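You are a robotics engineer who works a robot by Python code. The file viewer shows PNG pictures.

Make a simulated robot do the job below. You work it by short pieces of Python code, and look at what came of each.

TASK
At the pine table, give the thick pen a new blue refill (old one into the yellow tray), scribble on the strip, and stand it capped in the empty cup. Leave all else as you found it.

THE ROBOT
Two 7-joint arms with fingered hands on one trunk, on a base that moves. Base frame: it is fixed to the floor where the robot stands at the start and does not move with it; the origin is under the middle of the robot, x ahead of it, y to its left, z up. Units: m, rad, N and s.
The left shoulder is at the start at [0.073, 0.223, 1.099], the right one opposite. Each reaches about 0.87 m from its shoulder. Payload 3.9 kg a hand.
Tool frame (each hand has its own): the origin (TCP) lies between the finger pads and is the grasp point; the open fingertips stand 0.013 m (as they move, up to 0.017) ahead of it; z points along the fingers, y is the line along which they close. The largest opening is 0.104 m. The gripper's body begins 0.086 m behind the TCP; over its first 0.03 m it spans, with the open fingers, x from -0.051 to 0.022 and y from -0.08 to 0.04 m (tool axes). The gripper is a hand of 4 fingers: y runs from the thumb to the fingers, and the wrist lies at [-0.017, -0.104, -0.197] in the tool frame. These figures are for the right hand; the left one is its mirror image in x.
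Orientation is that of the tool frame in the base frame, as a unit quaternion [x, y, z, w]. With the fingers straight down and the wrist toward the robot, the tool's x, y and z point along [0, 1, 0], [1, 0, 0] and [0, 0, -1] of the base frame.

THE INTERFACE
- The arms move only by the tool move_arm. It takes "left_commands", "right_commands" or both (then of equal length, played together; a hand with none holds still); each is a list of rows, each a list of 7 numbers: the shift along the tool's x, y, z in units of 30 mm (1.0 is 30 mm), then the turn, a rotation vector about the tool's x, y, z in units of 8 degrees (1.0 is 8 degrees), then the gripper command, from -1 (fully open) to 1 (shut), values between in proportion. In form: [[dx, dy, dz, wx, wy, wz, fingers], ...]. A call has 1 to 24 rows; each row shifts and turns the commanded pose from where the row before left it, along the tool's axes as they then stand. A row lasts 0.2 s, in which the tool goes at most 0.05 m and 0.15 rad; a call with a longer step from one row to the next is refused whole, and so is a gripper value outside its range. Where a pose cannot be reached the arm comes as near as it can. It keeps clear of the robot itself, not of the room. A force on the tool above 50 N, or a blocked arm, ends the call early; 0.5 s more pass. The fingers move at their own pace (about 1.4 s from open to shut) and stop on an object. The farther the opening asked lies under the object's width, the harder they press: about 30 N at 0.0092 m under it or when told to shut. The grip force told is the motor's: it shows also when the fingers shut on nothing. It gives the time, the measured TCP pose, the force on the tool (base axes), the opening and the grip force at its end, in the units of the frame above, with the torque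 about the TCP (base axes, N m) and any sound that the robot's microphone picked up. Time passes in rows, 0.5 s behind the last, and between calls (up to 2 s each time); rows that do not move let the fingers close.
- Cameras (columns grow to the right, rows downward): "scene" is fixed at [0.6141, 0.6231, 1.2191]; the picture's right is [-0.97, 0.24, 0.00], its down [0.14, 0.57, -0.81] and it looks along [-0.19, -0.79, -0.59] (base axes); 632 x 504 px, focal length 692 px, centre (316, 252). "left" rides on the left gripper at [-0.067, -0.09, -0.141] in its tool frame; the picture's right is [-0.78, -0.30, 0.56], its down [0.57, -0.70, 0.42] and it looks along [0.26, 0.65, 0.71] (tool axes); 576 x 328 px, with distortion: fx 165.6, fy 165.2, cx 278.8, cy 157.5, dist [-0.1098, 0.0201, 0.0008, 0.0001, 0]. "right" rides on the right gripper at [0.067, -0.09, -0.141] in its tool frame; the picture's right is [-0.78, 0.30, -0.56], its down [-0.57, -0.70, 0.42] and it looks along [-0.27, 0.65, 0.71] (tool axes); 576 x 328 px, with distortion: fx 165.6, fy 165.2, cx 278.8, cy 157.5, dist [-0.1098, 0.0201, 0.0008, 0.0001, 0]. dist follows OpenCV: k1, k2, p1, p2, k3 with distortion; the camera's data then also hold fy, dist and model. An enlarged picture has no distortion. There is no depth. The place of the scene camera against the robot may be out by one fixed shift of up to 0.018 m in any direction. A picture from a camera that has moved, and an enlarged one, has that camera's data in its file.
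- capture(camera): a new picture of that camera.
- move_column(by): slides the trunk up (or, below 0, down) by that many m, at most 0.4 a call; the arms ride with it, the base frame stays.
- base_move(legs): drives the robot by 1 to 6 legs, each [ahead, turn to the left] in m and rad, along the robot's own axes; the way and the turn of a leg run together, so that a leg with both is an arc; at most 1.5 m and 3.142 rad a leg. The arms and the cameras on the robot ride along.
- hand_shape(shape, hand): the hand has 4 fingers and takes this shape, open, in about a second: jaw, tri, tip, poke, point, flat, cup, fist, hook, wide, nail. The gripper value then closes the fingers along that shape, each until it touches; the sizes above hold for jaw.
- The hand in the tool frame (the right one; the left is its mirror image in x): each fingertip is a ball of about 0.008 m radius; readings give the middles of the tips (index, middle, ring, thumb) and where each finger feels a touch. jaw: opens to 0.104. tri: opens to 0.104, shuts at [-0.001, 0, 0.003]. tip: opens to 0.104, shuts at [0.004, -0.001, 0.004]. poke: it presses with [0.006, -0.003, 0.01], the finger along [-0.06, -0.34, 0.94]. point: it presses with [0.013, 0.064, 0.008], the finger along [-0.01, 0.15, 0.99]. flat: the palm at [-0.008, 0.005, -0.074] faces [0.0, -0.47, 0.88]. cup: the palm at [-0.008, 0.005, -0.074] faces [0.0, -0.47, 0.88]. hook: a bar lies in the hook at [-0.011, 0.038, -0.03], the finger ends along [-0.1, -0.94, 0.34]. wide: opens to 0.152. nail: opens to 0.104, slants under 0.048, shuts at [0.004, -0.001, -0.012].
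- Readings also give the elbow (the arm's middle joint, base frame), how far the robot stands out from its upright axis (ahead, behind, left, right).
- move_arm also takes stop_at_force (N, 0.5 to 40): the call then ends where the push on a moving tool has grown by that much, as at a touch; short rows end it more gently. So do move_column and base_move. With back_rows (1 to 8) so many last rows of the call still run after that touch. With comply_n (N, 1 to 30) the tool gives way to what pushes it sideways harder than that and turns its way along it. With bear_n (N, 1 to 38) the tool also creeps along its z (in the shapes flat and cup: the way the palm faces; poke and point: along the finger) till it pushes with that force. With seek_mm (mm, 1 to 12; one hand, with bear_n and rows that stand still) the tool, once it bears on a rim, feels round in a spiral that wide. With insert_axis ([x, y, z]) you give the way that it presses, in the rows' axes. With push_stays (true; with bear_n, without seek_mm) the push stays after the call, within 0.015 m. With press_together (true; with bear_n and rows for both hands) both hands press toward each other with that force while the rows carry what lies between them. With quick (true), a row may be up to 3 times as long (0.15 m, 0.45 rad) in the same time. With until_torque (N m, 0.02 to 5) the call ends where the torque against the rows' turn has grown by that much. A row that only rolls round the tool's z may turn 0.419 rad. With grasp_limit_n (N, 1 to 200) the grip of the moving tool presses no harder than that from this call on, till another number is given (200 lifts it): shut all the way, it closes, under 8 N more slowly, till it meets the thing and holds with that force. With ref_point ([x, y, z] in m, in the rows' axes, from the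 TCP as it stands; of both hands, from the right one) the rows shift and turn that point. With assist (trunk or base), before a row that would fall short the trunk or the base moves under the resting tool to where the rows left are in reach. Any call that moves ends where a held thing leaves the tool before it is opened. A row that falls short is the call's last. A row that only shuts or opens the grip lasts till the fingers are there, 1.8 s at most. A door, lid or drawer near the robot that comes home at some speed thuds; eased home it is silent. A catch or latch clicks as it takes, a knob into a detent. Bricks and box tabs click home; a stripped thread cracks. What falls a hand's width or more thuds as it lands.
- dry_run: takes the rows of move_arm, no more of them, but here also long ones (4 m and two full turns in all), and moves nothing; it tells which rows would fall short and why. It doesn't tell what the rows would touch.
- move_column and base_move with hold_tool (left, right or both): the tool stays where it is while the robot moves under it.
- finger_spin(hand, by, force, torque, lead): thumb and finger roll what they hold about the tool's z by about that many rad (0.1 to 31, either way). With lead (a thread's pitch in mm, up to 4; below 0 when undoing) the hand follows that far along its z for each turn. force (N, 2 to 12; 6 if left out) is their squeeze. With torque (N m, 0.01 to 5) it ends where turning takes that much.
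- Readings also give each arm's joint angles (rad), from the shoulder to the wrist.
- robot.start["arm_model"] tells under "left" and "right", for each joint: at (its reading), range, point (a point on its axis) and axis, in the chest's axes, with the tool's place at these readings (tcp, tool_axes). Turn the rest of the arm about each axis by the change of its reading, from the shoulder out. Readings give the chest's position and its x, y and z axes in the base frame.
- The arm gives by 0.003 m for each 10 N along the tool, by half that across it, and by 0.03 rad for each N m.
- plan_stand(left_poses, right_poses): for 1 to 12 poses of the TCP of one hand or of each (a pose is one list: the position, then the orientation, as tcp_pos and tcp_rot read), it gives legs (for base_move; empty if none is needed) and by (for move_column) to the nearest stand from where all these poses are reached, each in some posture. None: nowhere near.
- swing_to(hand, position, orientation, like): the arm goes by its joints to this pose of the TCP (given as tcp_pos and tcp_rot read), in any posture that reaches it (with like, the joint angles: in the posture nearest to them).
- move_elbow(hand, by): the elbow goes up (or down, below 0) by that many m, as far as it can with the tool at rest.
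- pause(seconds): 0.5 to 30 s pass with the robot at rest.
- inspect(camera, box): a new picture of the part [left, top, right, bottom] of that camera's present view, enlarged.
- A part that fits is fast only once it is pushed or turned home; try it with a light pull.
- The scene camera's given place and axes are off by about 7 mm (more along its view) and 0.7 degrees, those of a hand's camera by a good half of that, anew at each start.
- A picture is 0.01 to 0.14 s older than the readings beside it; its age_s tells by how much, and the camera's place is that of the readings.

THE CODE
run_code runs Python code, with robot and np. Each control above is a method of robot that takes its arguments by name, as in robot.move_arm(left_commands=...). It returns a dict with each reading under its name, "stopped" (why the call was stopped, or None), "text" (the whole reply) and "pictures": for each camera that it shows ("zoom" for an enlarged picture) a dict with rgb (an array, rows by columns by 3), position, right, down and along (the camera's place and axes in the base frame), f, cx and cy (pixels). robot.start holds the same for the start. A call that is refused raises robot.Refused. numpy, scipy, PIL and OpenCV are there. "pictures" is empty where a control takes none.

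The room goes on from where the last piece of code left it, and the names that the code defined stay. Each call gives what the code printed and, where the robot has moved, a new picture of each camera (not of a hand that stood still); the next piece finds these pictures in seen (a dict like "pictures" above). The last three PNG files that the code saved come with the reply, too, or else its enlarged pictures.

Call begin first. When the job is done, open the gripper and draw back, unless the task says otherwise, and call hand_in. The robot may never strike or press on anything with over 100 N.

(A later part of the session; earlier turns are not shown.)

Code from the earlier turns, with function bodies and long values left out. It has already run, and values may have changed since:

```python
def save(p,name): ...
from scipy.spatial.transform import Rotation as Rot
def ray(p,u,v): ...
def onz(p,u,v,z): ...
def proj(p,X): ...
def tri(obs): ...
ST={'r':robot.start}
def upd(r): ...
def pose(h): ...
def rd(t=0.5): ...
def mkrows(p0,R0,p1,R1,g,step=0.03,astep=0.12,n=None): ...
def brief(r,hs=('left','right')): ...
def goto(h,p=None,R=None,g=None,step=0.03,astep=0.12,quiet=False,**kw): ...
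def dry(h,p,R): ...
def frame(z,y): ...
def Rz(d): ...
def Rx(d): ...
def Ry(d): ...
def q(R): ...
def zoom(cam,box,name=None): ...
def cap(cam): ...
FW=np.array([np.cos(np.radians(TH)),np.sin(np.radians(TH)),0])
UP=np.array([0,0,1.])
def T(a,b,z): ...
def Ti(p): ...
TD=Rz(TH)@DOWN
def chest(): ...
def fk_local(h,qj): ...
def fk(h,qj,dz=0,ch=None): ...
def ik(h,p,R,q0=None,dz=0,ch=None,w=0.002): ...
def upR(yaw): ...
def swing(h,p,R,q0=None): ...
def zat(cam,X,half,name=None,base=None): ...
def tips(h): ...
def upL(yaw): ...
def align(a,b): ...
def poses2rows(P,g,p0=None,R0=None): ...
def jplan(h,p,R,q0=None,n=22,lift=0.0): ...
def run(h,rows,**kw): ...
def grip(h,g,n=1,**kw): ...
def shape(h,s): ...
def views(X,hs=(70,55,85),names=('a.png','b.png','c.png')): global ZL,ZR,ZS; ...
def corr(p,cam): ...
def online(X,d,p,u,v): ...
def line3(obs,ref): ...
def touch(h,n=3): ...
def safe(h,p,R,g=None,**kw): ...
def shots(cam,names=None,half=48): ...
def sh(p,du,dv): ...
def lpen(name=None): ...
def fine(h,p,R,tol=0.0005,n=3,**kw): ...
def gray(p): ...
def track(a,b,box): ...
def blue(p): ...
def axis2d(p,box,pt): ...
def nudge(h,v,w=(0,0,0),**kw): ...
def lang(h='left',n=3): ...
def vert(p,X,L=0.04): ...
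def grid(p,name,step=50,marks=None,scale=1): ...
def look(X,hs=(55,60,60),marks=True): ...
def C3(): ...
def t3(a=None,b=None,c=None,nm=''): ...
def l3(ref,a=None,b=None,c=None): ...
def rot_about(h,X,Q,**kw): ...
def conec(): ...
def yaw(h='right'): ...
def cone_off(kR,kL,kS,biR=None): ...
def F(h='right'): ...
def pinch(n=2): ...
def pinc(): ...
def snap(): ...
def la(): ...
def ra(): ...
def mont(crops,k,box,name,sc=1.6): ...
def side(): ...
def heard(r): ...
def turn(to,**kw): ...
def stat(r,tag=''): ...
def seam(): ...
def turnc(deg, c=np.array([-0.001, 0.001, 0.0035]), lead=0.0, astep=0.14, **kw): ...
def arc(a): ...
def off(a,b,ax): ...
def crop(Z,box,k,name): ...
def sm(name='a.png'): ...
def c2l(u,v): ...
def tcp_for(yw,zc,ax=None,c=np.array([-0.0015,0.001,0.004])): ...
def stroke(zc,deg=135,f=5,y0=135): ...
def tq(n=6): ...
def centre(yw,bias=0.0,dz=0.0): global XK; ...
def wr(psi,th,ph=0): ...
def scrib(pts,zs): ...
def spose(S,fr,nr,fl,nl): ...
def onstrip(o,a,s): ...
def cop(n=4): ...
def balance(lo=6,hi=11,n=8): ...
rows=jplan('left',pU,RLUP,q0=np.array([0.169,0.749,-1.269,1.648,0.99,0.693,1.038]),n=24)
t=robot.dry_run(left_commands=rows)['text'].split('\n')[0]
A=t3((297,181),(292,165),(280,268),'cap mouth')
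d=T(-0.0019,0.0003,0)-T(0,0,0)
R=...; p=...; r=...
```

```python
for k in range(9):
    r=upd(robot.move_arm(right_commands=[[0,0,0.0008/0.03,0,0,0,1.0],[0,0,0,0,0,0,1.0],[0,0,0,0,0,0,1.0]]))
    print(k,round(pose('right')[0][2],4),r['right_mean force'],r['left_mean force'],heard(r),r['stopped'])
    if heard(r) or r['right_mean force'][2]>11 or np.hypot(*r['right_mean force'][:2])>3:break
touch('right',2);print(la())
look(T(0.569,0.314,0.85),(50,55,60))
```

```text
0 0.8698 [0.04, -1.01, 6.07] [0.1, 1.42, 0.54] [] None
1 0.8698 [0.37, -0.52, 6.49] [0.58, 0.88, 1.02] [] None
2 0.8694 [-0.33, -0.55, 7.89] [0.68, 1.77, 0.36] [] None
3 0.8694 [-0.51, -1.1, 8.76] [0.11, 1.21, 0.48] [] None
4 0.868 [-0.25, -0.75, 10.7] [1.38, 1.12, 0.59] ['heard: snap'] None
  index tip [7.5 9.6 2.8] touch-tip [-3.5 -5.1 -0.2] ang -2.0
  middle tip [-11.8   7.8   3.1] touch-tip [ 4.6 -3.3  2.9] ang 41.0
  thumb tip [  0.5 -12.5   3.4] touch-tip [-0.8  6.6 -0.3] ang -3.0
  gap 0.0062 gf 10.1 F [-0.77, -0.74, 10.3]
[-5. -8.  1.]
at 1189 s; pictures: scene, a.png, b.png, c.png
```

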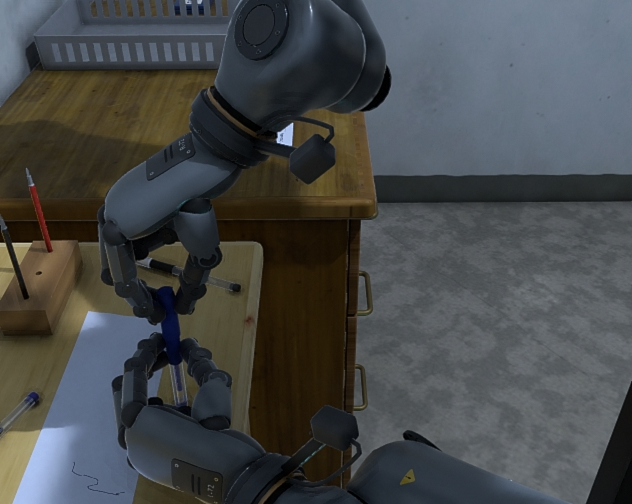

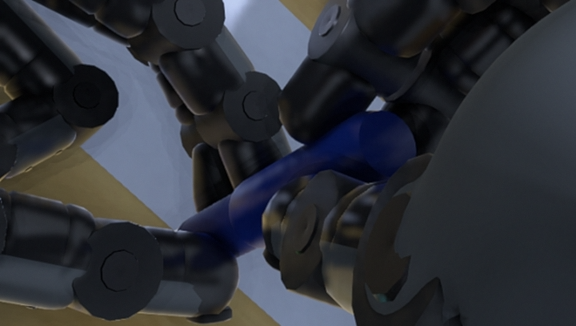

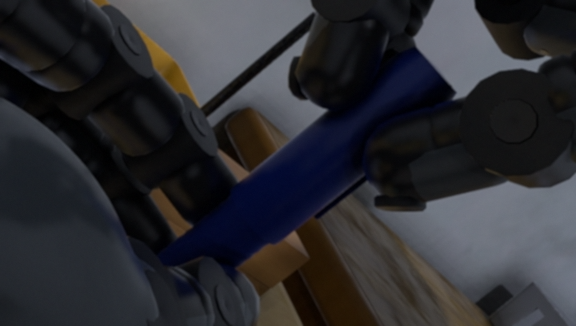

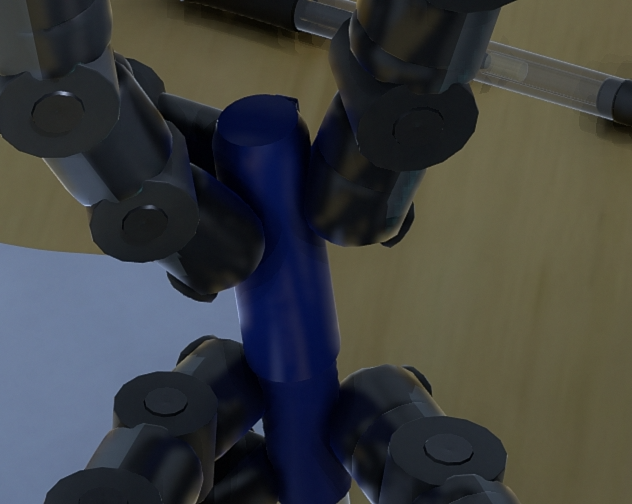

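```python
nudge('right',0.004*UP)
grip('right',0.5,3,grasp_limit_n=7)
print(rd()['right_mean force'],Ti(pose('right')[0]))
look(T(0.569,0.314,0.865),(50,55,60))
```

```text
[-0.24, 0.32, -0.21] [0.5691 0.3126 0.8693]
at 1192 s; pictures: scene, right, a.png, b.png, c.png
```

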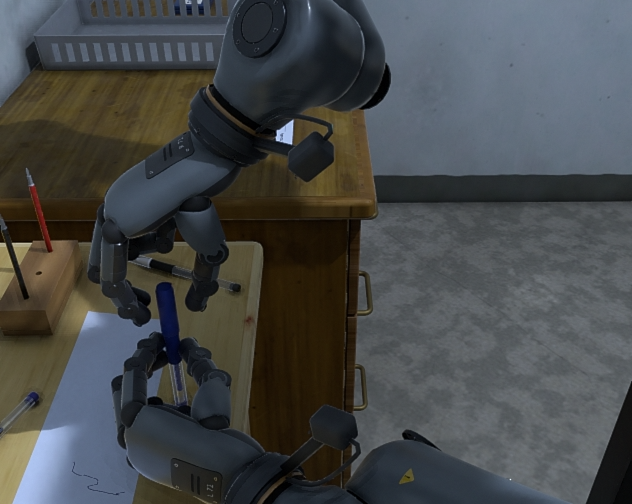

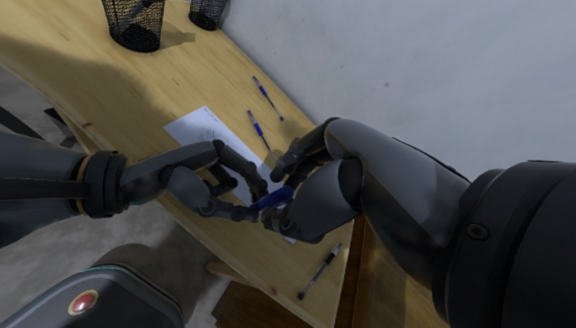

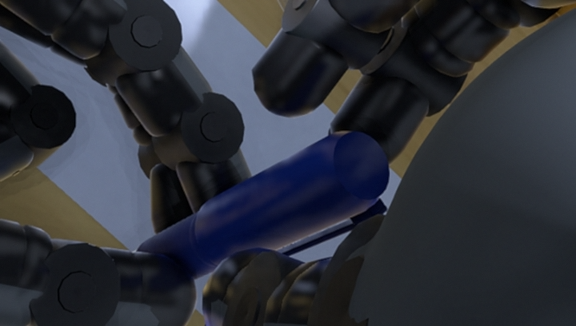

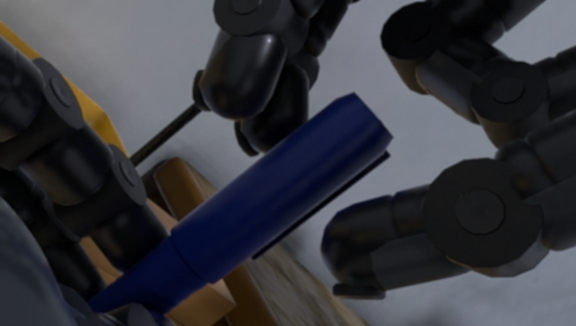

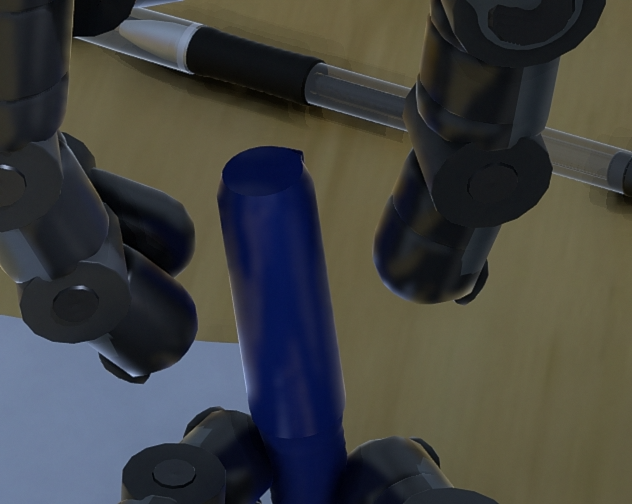

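```python
Xc=t3((361,167),(373,114),(263,171),'cap top')
t3((286,85),(235,85),(147,325),'index');t3((372,130),(275,122),(147,233),'middle');t3((250,295),(365,243),(425,254),'thumb')
p,R=pose('right');c=R.T@(Xc-p);print(c, ST['r']['right_fingertips'])
```

```text
cap top [0.57   0.3111 0.8844] res [1.8 2.4 0.8] in right [ -1.6   1.  -15.1]
index [0.5863 0.3263 0.8674] res [1.7 2.  0.5] in right [10.5 19.3  2.4]
middle [0.5909 0.3057 0.8683] res [1.2 2.  1.2] in right [-10.6  20.3   1.4]
thumb [0.5469 0.3113 0.8677] res [2.7 2.8 0.3] in right [  2.5 -22.1   1.1]
[-0.0016  0.001  -0.0151] [[0.0091, 0.0215, 0.0036], [-0.0107, 0.0203, 0.0044], [-0.0298, -0.0073, -0.0534], [0.0003, -0.0212, 0.0032]]
at 1192 s; pictures: none, as the robot has not moved
```

```python
p,R=pose('right')
goto('right',p+R@np.array([-0.0015,0.001,-0.005]),R,step=0.003,quiet=True)
grip('right',1.0,1,grasp_limit_n=7);grip('right',1.0,3)
touch('right',3)
for k in range(6):
    r=upd(robot.move_arm(right_commands=[[0,0,-0.0007/0.03,0,0,0,1.0],[0,0,0,0,0,0,1.0],[0,0,0,0,0,0,1.0]]))
    print(k,round(pose('right')[0][2],4),r['right_mean force'],r['left_mean force'],heard(r))
    if heard(r) or r['right_mean force'][2]<-2.3:break
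look(T(0.569,0.314,0.855),(50,55,60))
for j in range(k+1):
    r=upd(robot.move_arm(right_commands=[[0,0,0.0007/0.03,0,0,0,1.0]]))
print(rd()['right_mean force'],ST['r']['left_mean force'])
```

```text
index tip [ 7.8 10.5  4.1] touch-tip [-3.9 -3.3 -0.2] ang -3.0
  middle tip [-10.2   9.9   3.1] touch-tip [ 4.3 -2.8  0. ] ang 0.0
  thumb tip [  1.2 -11.1   3.1] touch-tip [-2.4  6.1 -0. ] ang -0.0
  gap 0.0062 gf 7.0 F [-0.24, 0.25, 0.07]
0 0.8738 [-0.67, 0.09, -0.68] [0.4, -0.04, 0.8] []
1 0.8744 [-0.02, 0.26, -0.98] [0.35, 0.15, 1.06] []
2 0.8743 [-0.26, 0.07, -1.63] [0.44, 0.13, 1.81] []
3 0.8753 [-0.11, 0.2, -2.95] [0.4, 0.07, 2.87] []
[-0.09, 0.3, -0.29] [-0.38, 0.06, 1.86]
at 1202 s; pictures: scene, right, a.png, b.png, c.png
```

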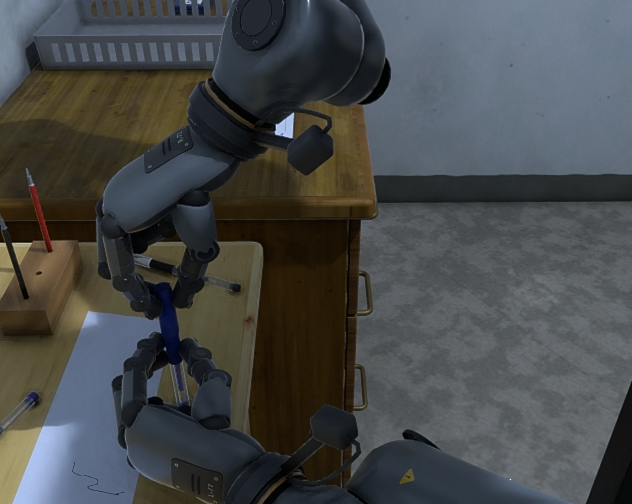

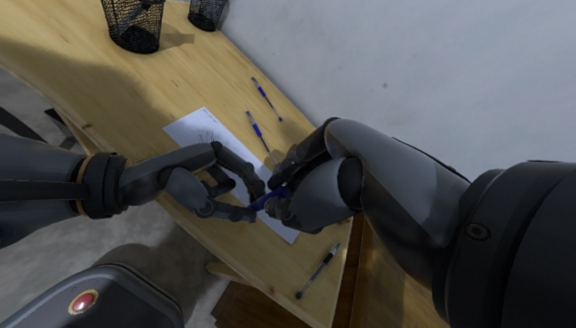

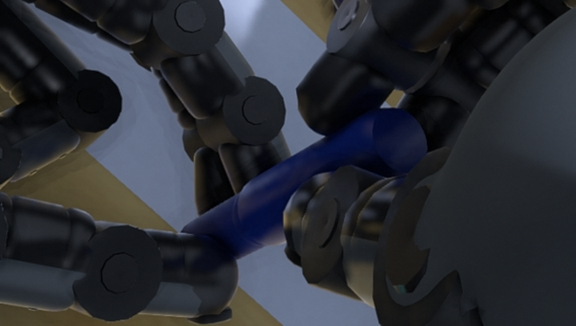

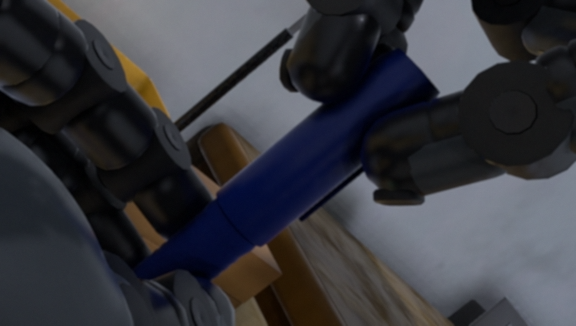

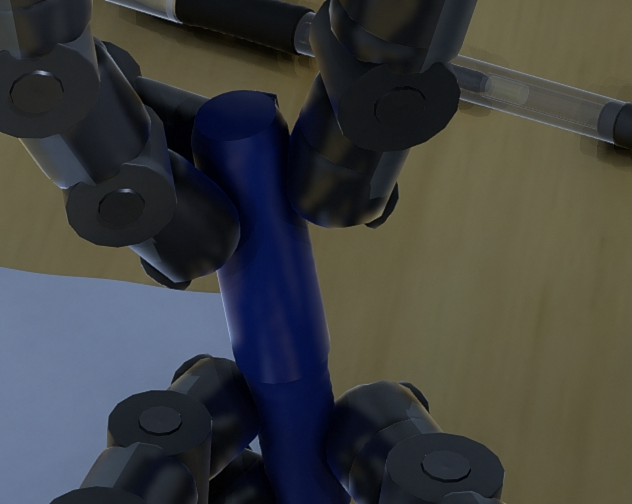

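```python
grip('right',1.0,1,grasp_limit_n=8)
zgrip=pose('right')[0][2];print(zgrip)
grip('left',0.3,4,grasp_limit_n=30)
pl,Rl=pose('left')
goto('left',pl-0.07*Rl[:,2]+0.005*UP,Rl,step=0.012,quiet=True)
safe('left',T(0.55,0.47,0.95),Rl,step=0.02,quiet=True)
p,R=pose('right')
goto('right',p+0.02*UP,R,step=0.005,quiet=True)
touch('right',3)
look(T(0.569,0.314,0.83),(70,80,100))
```

```text
0.8735
  index tip [ 7.8 10.5  4.1] touch-tip [-3.9 -4.9 -0.1] ang -1.0
  middle tip [-10.8   9.    4.4] touch-tip [ 3.8 -3.2 -0.5] ang -8.0
  thumb tip [  1.2 -11.1   3.1] touch-tip [-1.   6.1 -0.2] ang -2.0
  gap 0.0048 gf 7.5 F [-0.24, 0.13, -0.37]
at 1211 s; pictures: scene, right, left, a.png, b.png, c.png
```

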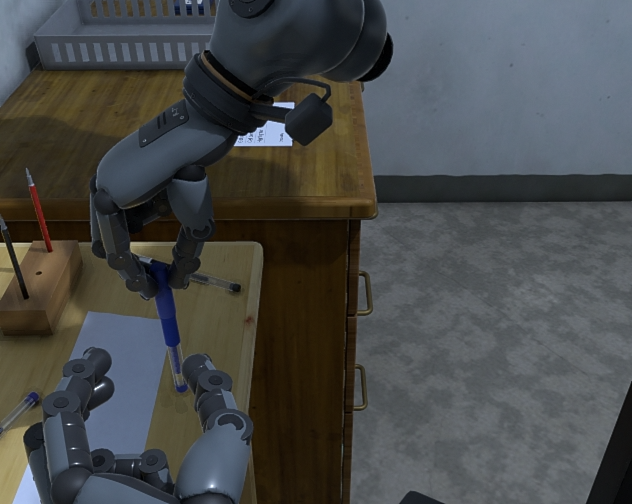

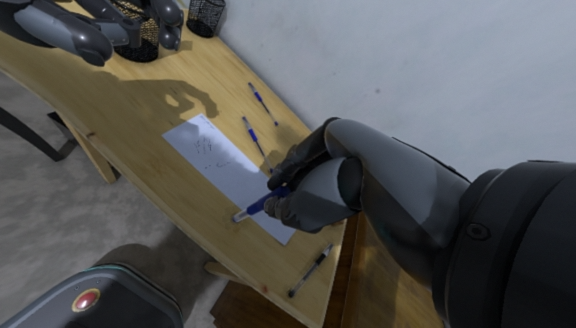

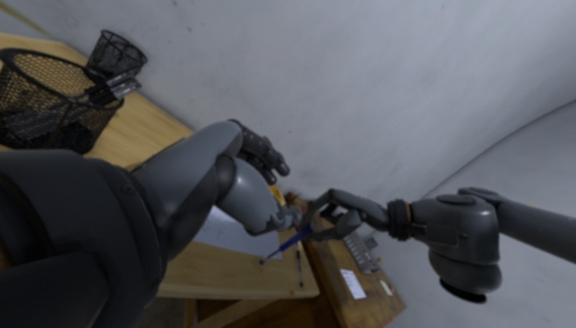

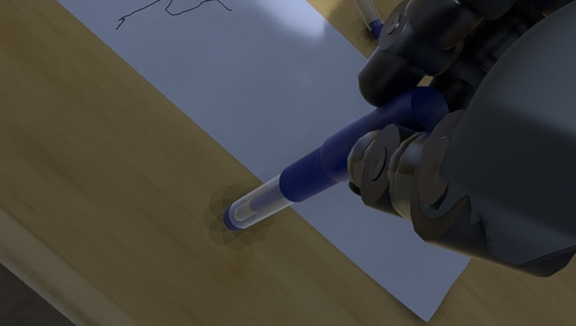

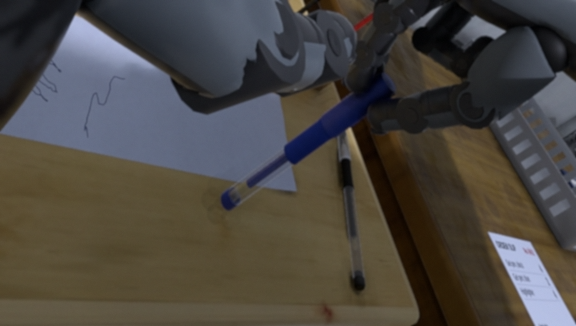

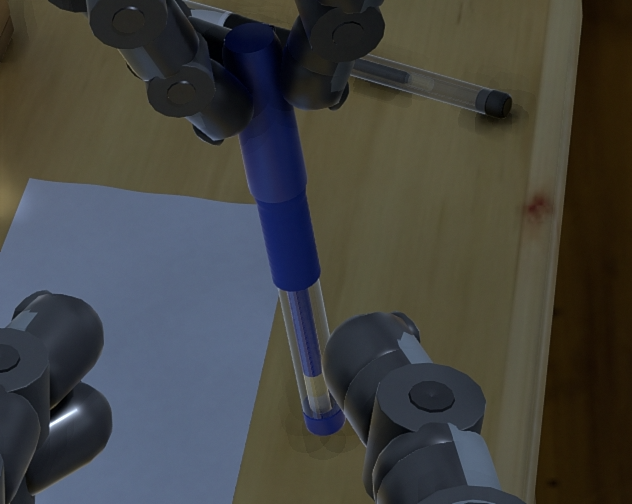

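```python
Xtail=t3((236,214),(226,202),(325,424),'tail')
p,R=pose('right');TAILR=R.T@(Xtail-p)
safe('left',T(0.52,0.56,1.02),pose('left')[1],step=0.02,quiet=True)
safe('right',T(0.62,0.24,1.03),R,step=0.012,quiet=True)
pL=T(0.52,0.62,1.05);RL_=Rz(10)@TD
rows=jplan('left',pL,RL_,q0=np.array([0.6,0.9,-1.0,2.2,0.2,-1.3,0.6]),n=24)
A=np.array(rows);print(np.linalg.norm(A[:,:3],axis=1).max()*30,np.linalg.norm(A[:,3:6],axis=1).max()*np.radians(8))
t=robot.dry_run(left_commands=rows)['text'].split('\n')[0];print(t)
if 'every row' in t:
    r=upd(robot.move_arm(left_commands=rows));print(r['stopped'],r['left_joint angles'],Ti(np.array(r['left_elbow'])),Ti(np.array(r['right_elbow'])),r['stands out'])
touch('right',2)
```

```text
tail [0.5683 0.309  0.768 ] res [2.4 2.3 0.6] in right [ -1.2  -5.5 125.9]
ik [ 0.25 -0.38  0.33  2.49 -0.39 -1.99 -0.41] 0.0251 0.02 [0.31 0.42 1.01]
Traceback (most recent call last):
  File "code212", line 6, in <module>
    rows=jplan('left',pL,RL_,q0=np.array([0.6,0.9,-1.0,2.2,0.2,-1.3,0.6]),n=24)
  File "code22", line 9, in jplan
    print('ik',x.round(2),round(e,4),round(m,2),el.round(2));assert e<0.003
                                                                    ^^^^^^^
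AssertionError
at 1216 s; pictures: scene, right, left
```

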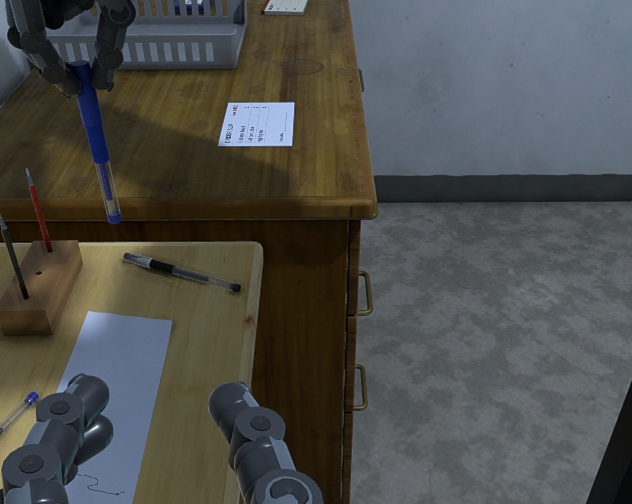

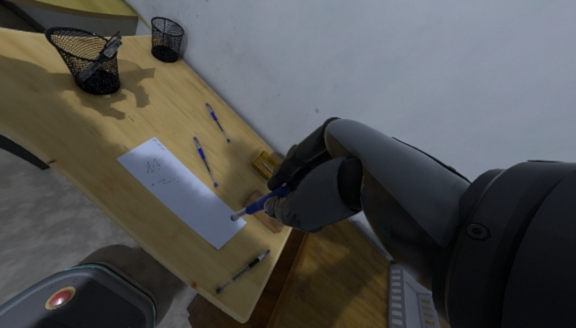

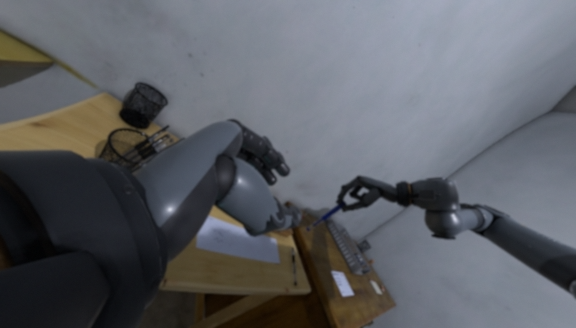

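```python
def tilt(yw,t):
    R=Rz(yw)@TD;return R@Rot.from_euler('x',-t,degrees=True).as_matrix()
for pos,yw,t in (((0.62,0.62,1.05),0,35),((0.60,0.70,1.08),25,45),((0.58,0.72,1.05),35,35),((0.62,0.62,1.03),0,15)):
    R=tilt(yw,t);print(pos,Ti(R[:,2]).round(2),[np.round(v,2) for v in ik('left',T(*pos),R,np.array([0.3,0.9,-1.0,2.0,0.5,-0.5,0.6]))])
for yw in (10,30,50):
    R=Rz(yw)@TD
    ps=[[*map(float,T(0.90,0.735,z)),*q(R)] for z in (1.02,0.88)]
    r=robot.plan_stand(right_poses=ps);print(yw,r['text'][:300])
```

```text
(0.62, 0.62, 1.05) [ 0.57  0.   -0.82] [array([-0.67,  1.17, -0.  ,  2.39, -0.42, -0.54,  1.47]), np.float64(0.0), np.float64(0.12), array([0.11, 0.78, 1.18])]
(0.6, 0.7, 1.08) [ 0.64  0.3  -0.71] [array([-0.61,  0.56,  0.01,  2.42, -0.66, -0.74,  1.18]), np.float64(0.0), np.float64(0.09), array([0.07, 0.67, 1.06])]
(0.58, 0.72, 1.05) [ 0.47  0.33 -0.82] [array([-0.54,  0.41, -0.01,  2.44, -0.54, -0.98,  0.96]), np.float64(0.0), np.float64(0.07), array([0.08, 0.63, 1.03])]
(0.62, 0.62, 1.03) [ 0.26 -0.   -0.97] [array([-0.53,  1.44,  0.03,  2.45,  0.3 , -0.77,  1.18]), np.float64(0.0), np.float64(0.06), array([0.17, 0.81, 1.24])]
10 legs: [[0.0, 1.107], [0.3354, 0.0], [0.0, -0.845]]
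by: 0.0
30 legs: [[0.0, 0.983], [0.2704, 0.0], [0.0, -0.721]]
by: -0.1
50 legs: [[0.0, 0.38], [0.4039, 0.0], [0.0, -0.38]]
by: 0.0
at 1216 s; pictures: scene
```

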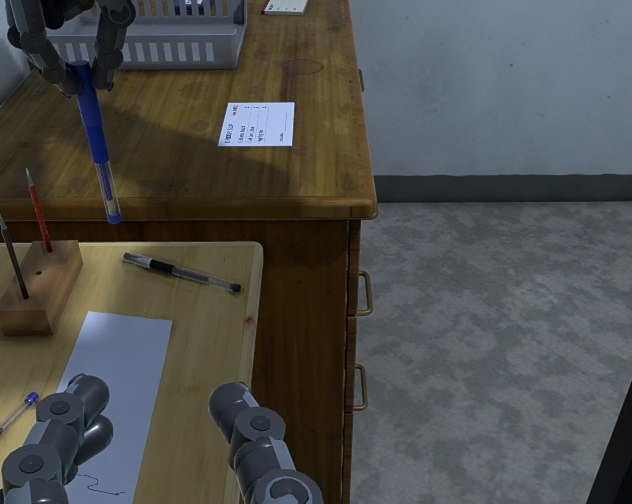

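```python
pL=T(0.68,0.62,1.08);RL_=tilt(15,30)
rows=jplan('left',pL,RL_,q0=np.array([0.1,0.9,-0.8,2.1,0.3,-0.5,0.9]),n=24)
A=np.array(rows);print(np.linalg.norm(A[:,:3],axis=1).max()*30,np.linalg.norm(A[:,3:6],axis=1).max()*np.radians(8))
t=robot.dry_run(left_commands=rows)['text'].split('\n')[0];print(t)
if 'every row' in t:
    r=upd(robot.move_arm(left_commands=rows));print(r['stopped'],r['left_joint angles'],Ti(np.array(r['left_elbow'])),Ti(np.array(r['right_elbow'])),r['stands out'])
touch('right',2)
ZL=zat('left',T(0.88,0.735,0.80),80,'a.png');ZR=zat('right',T(0.88,0.735,0.80),60,'b.png')
```

```text
ik [-0.13  0.6  -0.15  2.37 -0.16 -1.15  0.77] 0.0 0.15 [0.21 0.68 1.03]
7.673669993640087 0.10114873359839587
every row is in reach
None [-0.119, 1.255, -0.295, 2.377, -0.082, -1.091, 1.415] [0.2225 0.7998 1.1722] [ 0.4481 -0.1127  1.3459] [0.575, 0.242, 0.573, 0.496]
  index tip [ 7.5 10.   4.4] touch-tip [-3.8 -4.  -0.2] ang -3.0
  middle tip [-10.8   9.    4.4] touch-tip [ 3.6 -3.2 -0.6] ang -11.0
  thumb tip [ -0.1 -11.5   3.4] touch-tip [-0.1  6.8 -0.4] ang -4.0
  gap 0.0036 gf 7.5 F [0.0, -0.17, 0.18]
at 1224 s; pictures: scene, left, a.png, b.png
```

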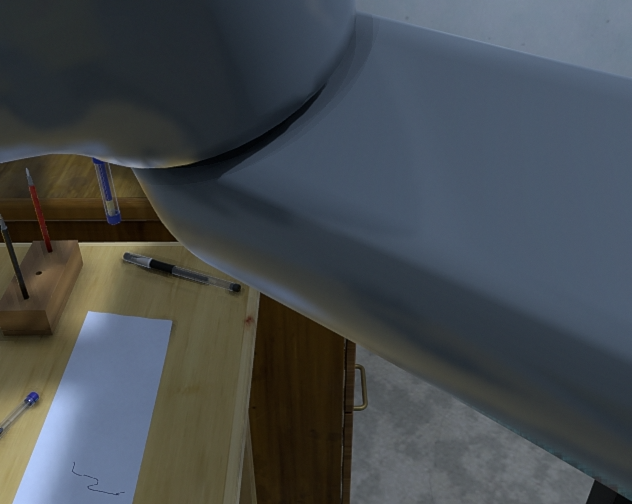

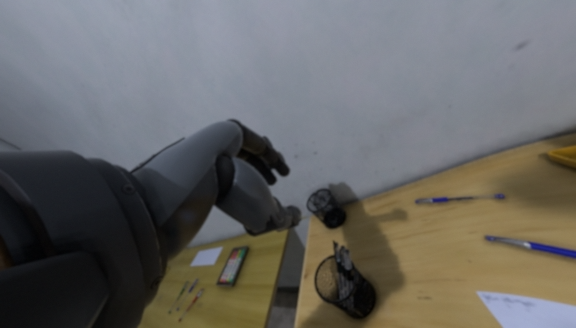

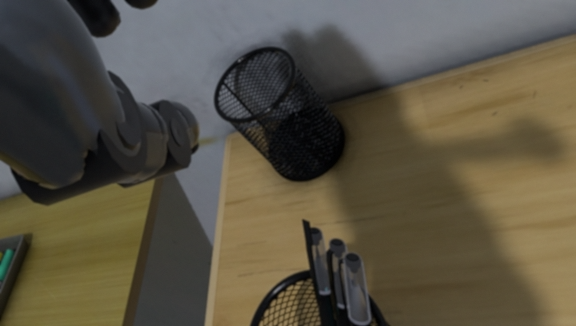

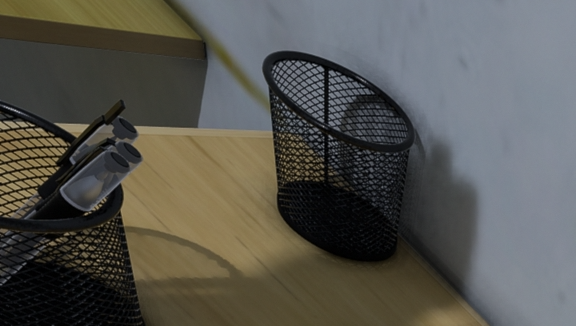

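```python
ZS=None
Xrim=t3((338,101),(255,84),None,'rim centre');Xbot=t3((338,222),(307,142),None,'floor centre')
print(Ti(onz(ZL,307,142,0.748)),Ti(onz(ZR,338,222,0.748)))
for uv in ((216,103),(294,62),(270,48),(240,120)):print('rim',Ti(onz(ZL,*uv,Xrim[2])))
print('pens top',t3((126,153),(352,261),None))
P=seen['left']
for nm,uv in (('pine left edge',(309,218)),('pine left edge',(294,327)),('other table',(289,230)),('other table',(264,327)),('far edge',(400,186)),('far edge',(520,145))):print(nm,Ti(onz(P,*uv,0.745)))
```

```text
rim centre [0.8948 0.7141 0.8675] res [1.5 1.5] in right [417.8 349.  170.8]
floor centre [0.9006 0.7163 0.7744] res [3.2 3.2] in right [418.6 352.9 264.1]
[0.9228 0.7268 0.748 ] [0.9173 0.7379 0.748 ]
rim [0.884  0.7502 0.8675]
rim [0.8993 0.6725 0.8675]
rim [0.9283 0.6955 0.8675]
rim [0.8556 0.7235 0.8675]
 [0.717  0.6346 0.896 ] res [0.1 0.1] in right [370.1 160.8 137.9]
pens top [0.8357 0.4673 0.896 ]
pine left edge [0.9575 0.833  0.745 ]
pine left edge [0.6364 0.8381 0.745 ]
other table [0.9285 0.922  0.745 ]
other table [0.6281 0.9351 0.745 ]
far edge [0.9612 0.514  0.745 ]
far edge [0.9558 0.2546 0.745 ]
at 1224 s; pictures: none, as the robot has not moved
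```

```python
r=upd(robot.move_column(by=0.08));print(r['stopped'],r['chest position'])
r=upd(robot.base_move(legs=[[0.0,float(np.radians(80))]]));print(r['stopped'],r['robot x, y, heading'],heard(r))
touch('right',2);print(Ti(pose('right')[0]),Ti(pose('left')[0]))
```

```text
None [0.2119, 0.2618, 1.3501]
None [0.2115, 0.2629, 1.193] []
  index tip [ 7.5 10.   4.4] touch-tip [-3.8 -4.2 -1.5] ang -20.0
  middle tip [-10.8   9.    4.4] touch-tip [ 3.8 -3.1 -1.6] ang -27.0
  thumb tip [ -0.1 -12.1   3. ] touch-tip [ 0.4  7.2 -0.2] ang -2.0
  gap 0.0064 gf 8.2 F [0.04, -0.31, -0.42]
[0.2894 0.7536 1.1087] [-0.0715  0.8813  1.1604]
at 1230 s; pictures: scene, right, left
```

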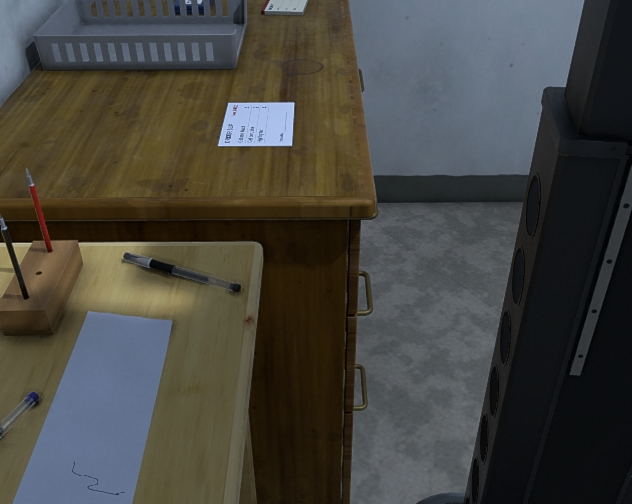

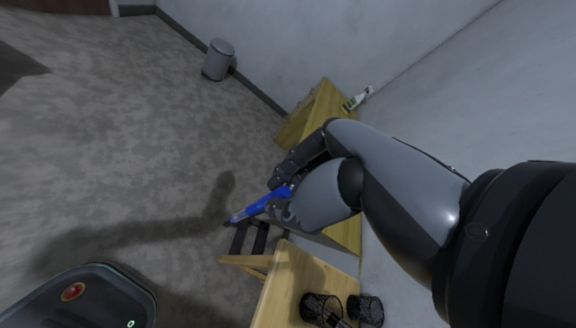

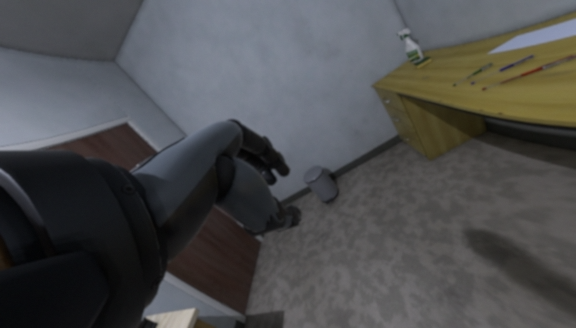

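```python
P=seen['right']
for nm,uv in (('pine foot',(220,258)),('black foot',(230,252)),('black foot2',(228,222)),('base front',(158,310)),('base front',(100,263))):print(nm,Ti(onz(P,*uv,0.0)),Ti(onz(P,*uv,0.25)))
touch('right',6)
p,R=pose('right');ZR=zat('right',p-0.04*UP,70,'a.png')
```

```text
pine foot [0.5744 0.777  0.    ] [0.5042 0.7535 0.25  ]
black foot [0.6211 0.8371 0.    ] [0.5416 0.8016 0.25  ]
black foot2 [0.5125 1.0102 0.    ] [0.4547 0.94   0.25  ]
base front [0.3869 0.4229 0.    ] [0.3543 0.4703 0.25  ]
base front [0.0125 0.508  0.    ] [0.0549 0.5383 0.25  ]
  index tip [ 7.5 10.   4.4] touch-tip [-3.4 -4.1 -1.4] ang -19.0
  middle tip [-10.8   9.    4.4] touch-tip [ 3.8 -2.9 -1.3] ang -24.0
  thumb tip [ -0.1 -12.1   3. ] touch-tip [0.1 7.1 0.1] ang 1.0
  gap 0.0064 gf 8.0 F [-0.02, 0.01, 0.02]
at 1233 s; pictures: scene, a.png
```

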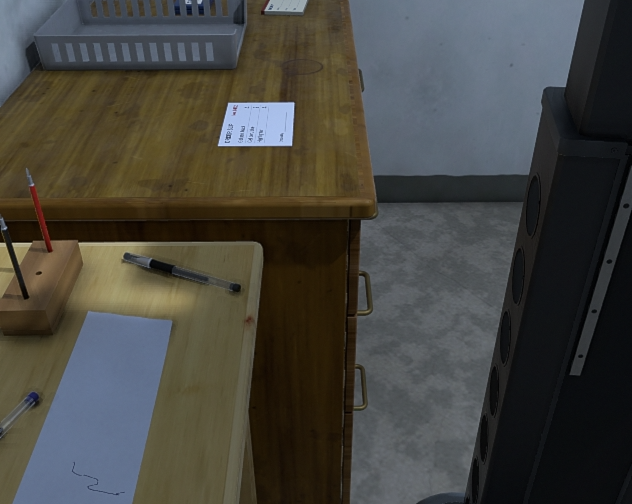

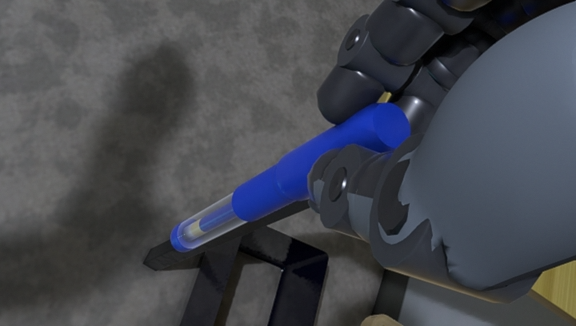

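```python
Z0=zoom('right',[200,170,310,233]);
r=upd(robot.base_move(legs=[[0.38,0.0],[0.0,float(np.radians(-58))]]));print(r['stopped'],r['robot x, y, heading'],heard(r))
print(Ti(np.array([*r['robot x, y, heading'][:2],0])))
touch('right',4);print(Ti(pose('right')[0]),Ti(pose('left')[0]))
Z1=zoom('right',[200,170,310,233]);save(Z0,'a.png');save(Z1,'b.png')
```

```text
None [0.3511, 0.6176, 0.187] []
[0.2115 0.6782 0.    ]
  index tip [ 7.5 10.   4.4] touch-tip [-3.8 -3.4 -1.2] ang -19.0
  middle tip [-10.4   9.1   3.4] touch-tip [ 3.5 -3.2  0.1] ang 2.0
  thumb tip [ -0.1 -12.1   3. ] touch-tip [ 0.2  7.  -0.1] ang -0.0
  gap 0.0047 gf 8.0 F [-0.02, 0.5, -0.27]
[0.6691 0.8024 1.1083] [0.5847 1.1768 1.161 ]
at 1246 s; pictures: scene, right, left, a.png, b.png
```

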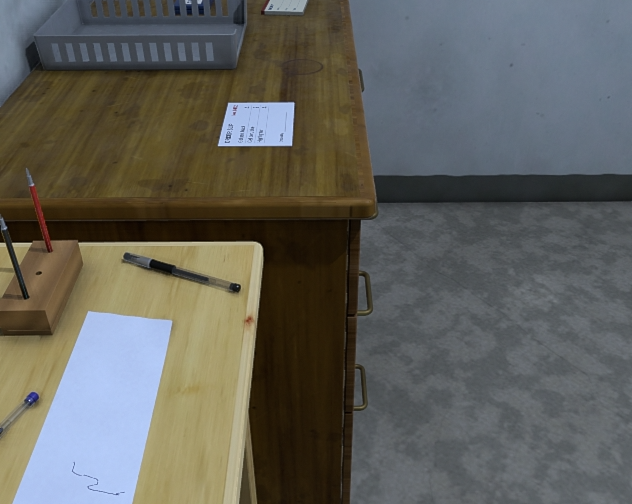

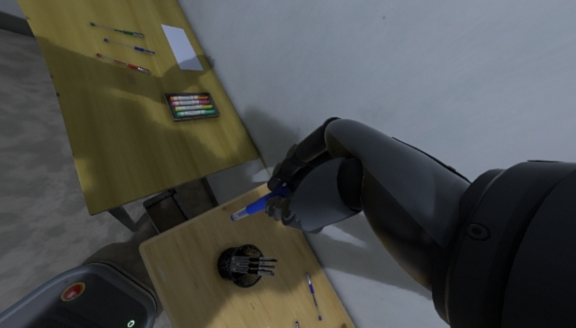

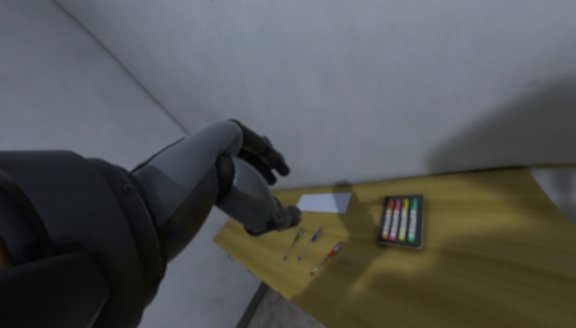

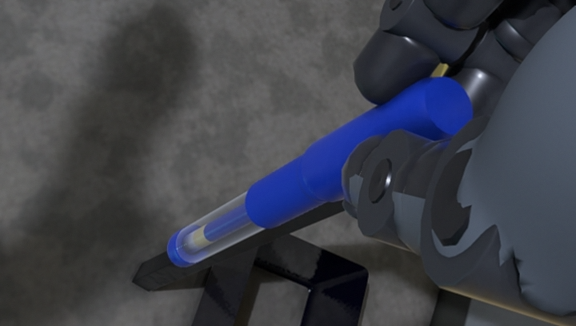

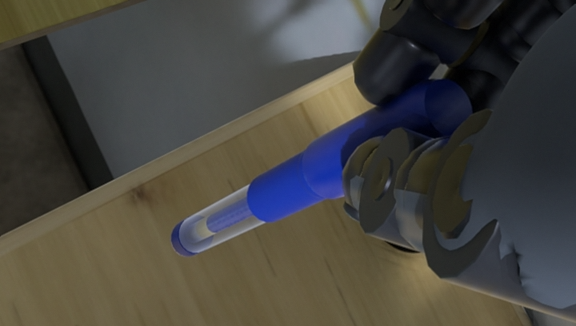

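```python
r=upd(robot.move_column(by=-0.06));print(r['stopped'])
p,R=pose('right');print(yaw(),Ti(p))
safe('right',T(0.80,0.70,1.06),Rz(25)@TD,step=0.012,astep=0.06,quiet=True)
pL=T(0.68,1.0,1.05);RL_=tilt(-25,30)
print([np.round(v,2) for v in ik('left',pL,RL_)])
safe('left',pL,RL_,quiet=True)
touch('right',3)
ZL=zat('left',T(0.90,0.735,0.82),70,'a.png');ZR=zat('right',T(0.90,0.735,0.80),70,'b.png')
```

```text
None
32.086671189238345 [0.6697 0.8031 1.0491]
[array([ 0.66,  1.38, -1.13,  2.03, -0.19, -0.01,  1.44]), np.float64(0.0), np.float64(0.48), array([0.2 , 1.21, 1.25])]
  index tip [ 7.5 10.   4.4] touch-tip [-3.1 -3.8 -1.7] ang -25.0
  middle tip [-10.4   9.1   3.4] touch-tip [ 3.5 -2.8  0.2] ang 4.0
  thumb tip [ -0.7 -11.7   3.2] touch-tip [-0.3  6.7 -0.5] ang -4.0
  gap 0.0058 gf 7.9 F [0.15, -0.13, -0.01]
at 1254 s; pictures: scene, right, left, a.png, b.png
```

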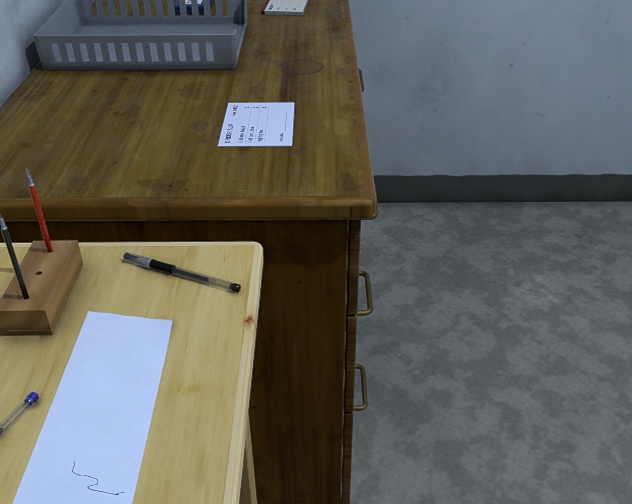

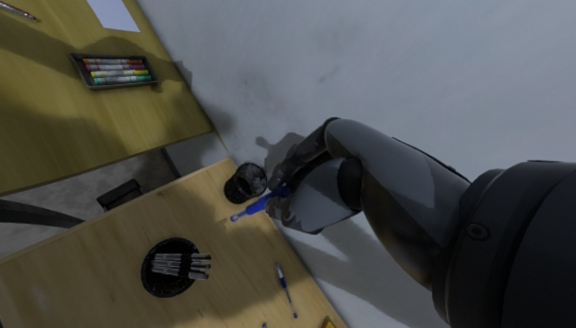

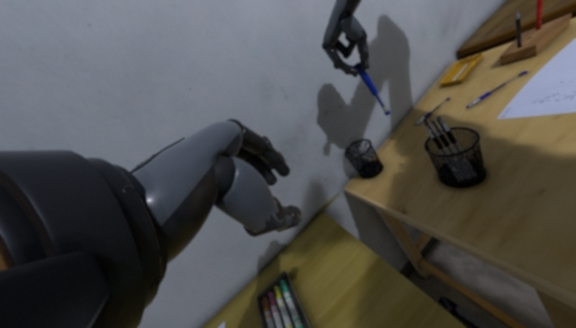

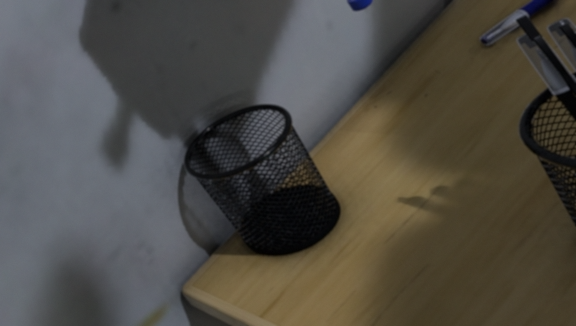

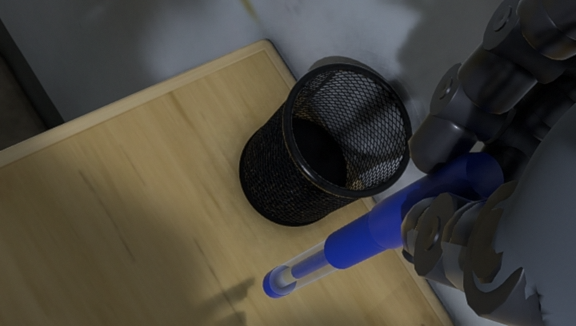

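```python
Xrim=t3((348,129),(238,141),None,'rim centre');Xbot=t3((291,170),(289,219),None,'floor centre')
print('on z',Ti(onz(ZL,289,219,0.748)),Ti(onz(ZR,291,170,0.748)))
pr=np.array([Ti(onz(ZR,*uv,Xrim[2])) for uv in ((287,115),(305,72),(345,62),(390,88),(411,140),(395,183),(355,196),(310,175))]);print(pr)
Xtail=t3((276,285),(360,3),None,'tail')
print('corner',t3((270,40),(182,290),None))
print('far edge',Ti(onz(ZR,295,78,0.745)),Ti(onz(ZR,450,322,0.745)),Ti(onz(ZL,400,58,0.745)))
```

```text
rim centre [0.9147 0.7346 0.8502] res [1. 1.] in right [-17.2 118.  210. ]
floor centre [0.9123 0.7361 0.7606] res [1.7 1.7] in right [-15.  116.4 299.6]
on z [0.9207 0.7312 0.748 ] [0.9146 0.7321 0.748 ]
[[0.8816 0.7583 0.8502]
 [0.9089 0.7759 0.8502]
 [0.9385 0.7688 0.8502]
 [0.9568 0.7378 0.8502]
 [0.9463 0.7009 0.8502]
 [0.9168 0.6854 0.8502]
 [0.8883 0.6947 0.8502]
 [0.8718 0.7208 0.8502]]
tail [0.7917 0.6977 0.9396] res [3. 3.] in right [  1.9  -8.8 120.5]
 [0.9656 0.8326 0.7486] res [0.4 0.4] in right [ 49.5 205.7 311.9]
corner [1.1208 0.6078 0.7486]
far edge [0.9639 0.7922 0.745 ] [0.9537 0.5628 0.745 ] [0.9575 0.5093 0.745 ]
at 1254 s; pictures: none, as the robot has not moved
```

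```python
TAILR=np.array([0.001,-0.008,0.126])
RCUP=tilt(5,8);print(Ti(RCUP[:,2]))
def tailat(a,b,z):return T(a,b,z)-RCUP@TAILR
print(Ti(tailat(0.905,0.733,0.875)))
for z in (0.875,0.75):print([np.round(v,2) for v in ik('right',tailat(0.905,0.733,z),RCUP)])
safe('right',tailat(0.86,0.725,0.90),RCUP,step=0.012,astep=0.06,quiet=True)
safe('right',tailat(0.903,0.733,0.875),RCUP,step=0.008,stop_at_force=3)
touch('right',2)
ZL=zat('left',T(0.90,0.735,0.90),85,'a.png');ZR=zat('right',T(0.905,0.735,0.85),70,'b.png')
```

```text
[ 0.1386  0.0121 -0.9903]
[0.8955 0.7312 1.0009]
[array([ 1.01,  1.12, -1.34,  1.86,  0.48, -1.15,  1.62]), np.float64(0.0), np.float64(0.65), array([0.64, 0.39, 1.25])]
[array([ 0.75,  0.88, -1.26,  1.58,  0.21, -1.02,  1.63]), np.float64(0.0), np.float64(0.94), array([0.61, 0.41, 1.16])]
right p [1.0277 0.5243 1.001 ] q [0.751 0.656 0.048 0.053] F [0.1, 0.2, 0.5] T [0.02, 0.01, 0.02] gap 0.0062 gf 8.0
  > right_touch: [[0.0035, 0.0058, 0.0028], [-0.0072, 0.0065, 0.0037], -, [-0.001, -0.005, 0.0031]]
  err mm [-1.0606  0.2624  0.1128] deg 0.48
  index tip [ 7.5 10.   4.4] touch-tip [-3.7 -3.8 -1.5] ang -21.0
  middle tip [-10.8   9.2   3.3] touch-tip [ 3.4 -2.8  0.4] ang 9.0
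  thumb tip [  0.4 -11.    2.4] touch-tip [-0.5  5.6  0.8] ang 9.0
  gap 0.0058 gf 8.3 F [0.21, 0.44, -0.41]
at 1260 s; pictures: scene, right, a.png, b.png
```

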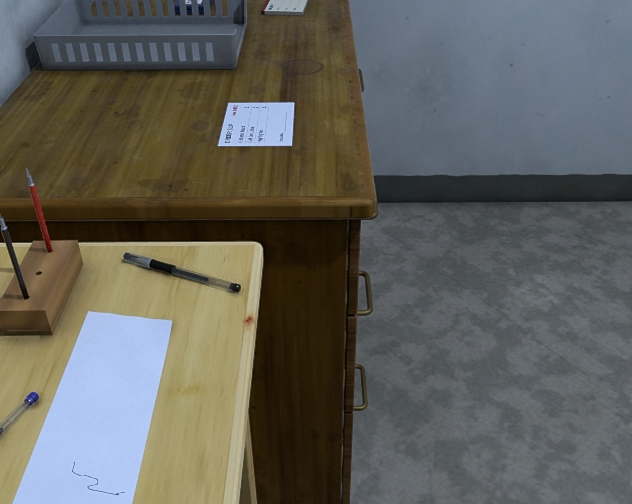

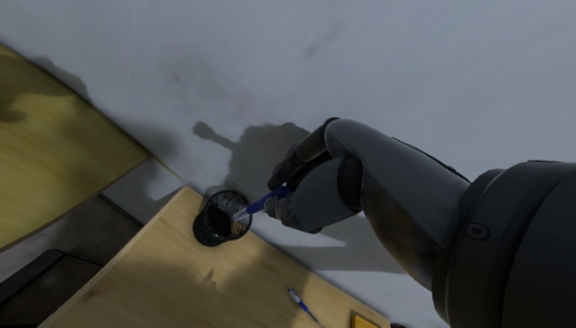

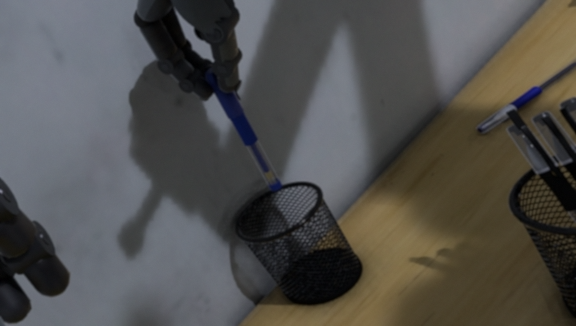

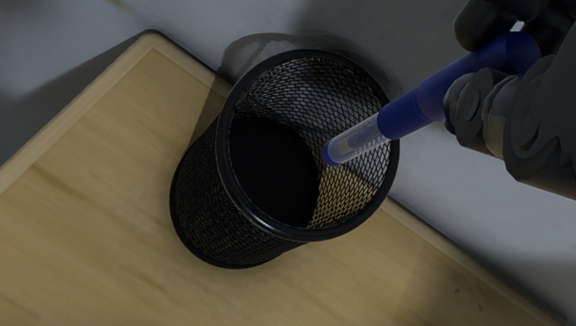

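```python
Xrim=t3((308,144),(279,211),None,'rim centre');Xtail=t3((334,153),(277,188),None,'tail')
print(Ti(Xtail-Xrim)*1000)
d=Ti(Xtail-Xrim)
if abs(d[0]+0.01)<0.012 and abs(d[1])<0.012:
    p,R=pose('right')
    r=goto('right',p-0.095*UP,RCUP,step=0.005,stop_at_force=2.5)
    ZL=zat('left',T(0.90,0.735,0.85),75,'a.png');ZR=zat('right',T(0.905,0.735,0.82),90,'b.png')
```

```text
rim centre [0.9096 0.7381 0.8549] res [0.3 0.3] in right [  5.1  -3.5 146.7]
tail [0.9013 0.7314 0.8798] res [0.8 0.8] in right [ -0.8  -8.7 120.8]
[-8.3255 -6.6992 24.884 ]
right p [1.0268 0.5244 0.907 ] q [0.748 0.66  0.044 0.049] F [-0.1, 0.4, -0.1] T [-0.01, -0.02, -0.01] gap 0.0069 gf 8.1
  > right_touch: [[0.0044, 0.0055, 0.0026], [-0.0072, 0.0061, 0.0029], -, [-0.0011, -0.0046, 0.0026]]
  err mm [-1.2  0.1  1.4] deg 0.48
at 1265 s; pictures: scene, right, a.png, b.png
```

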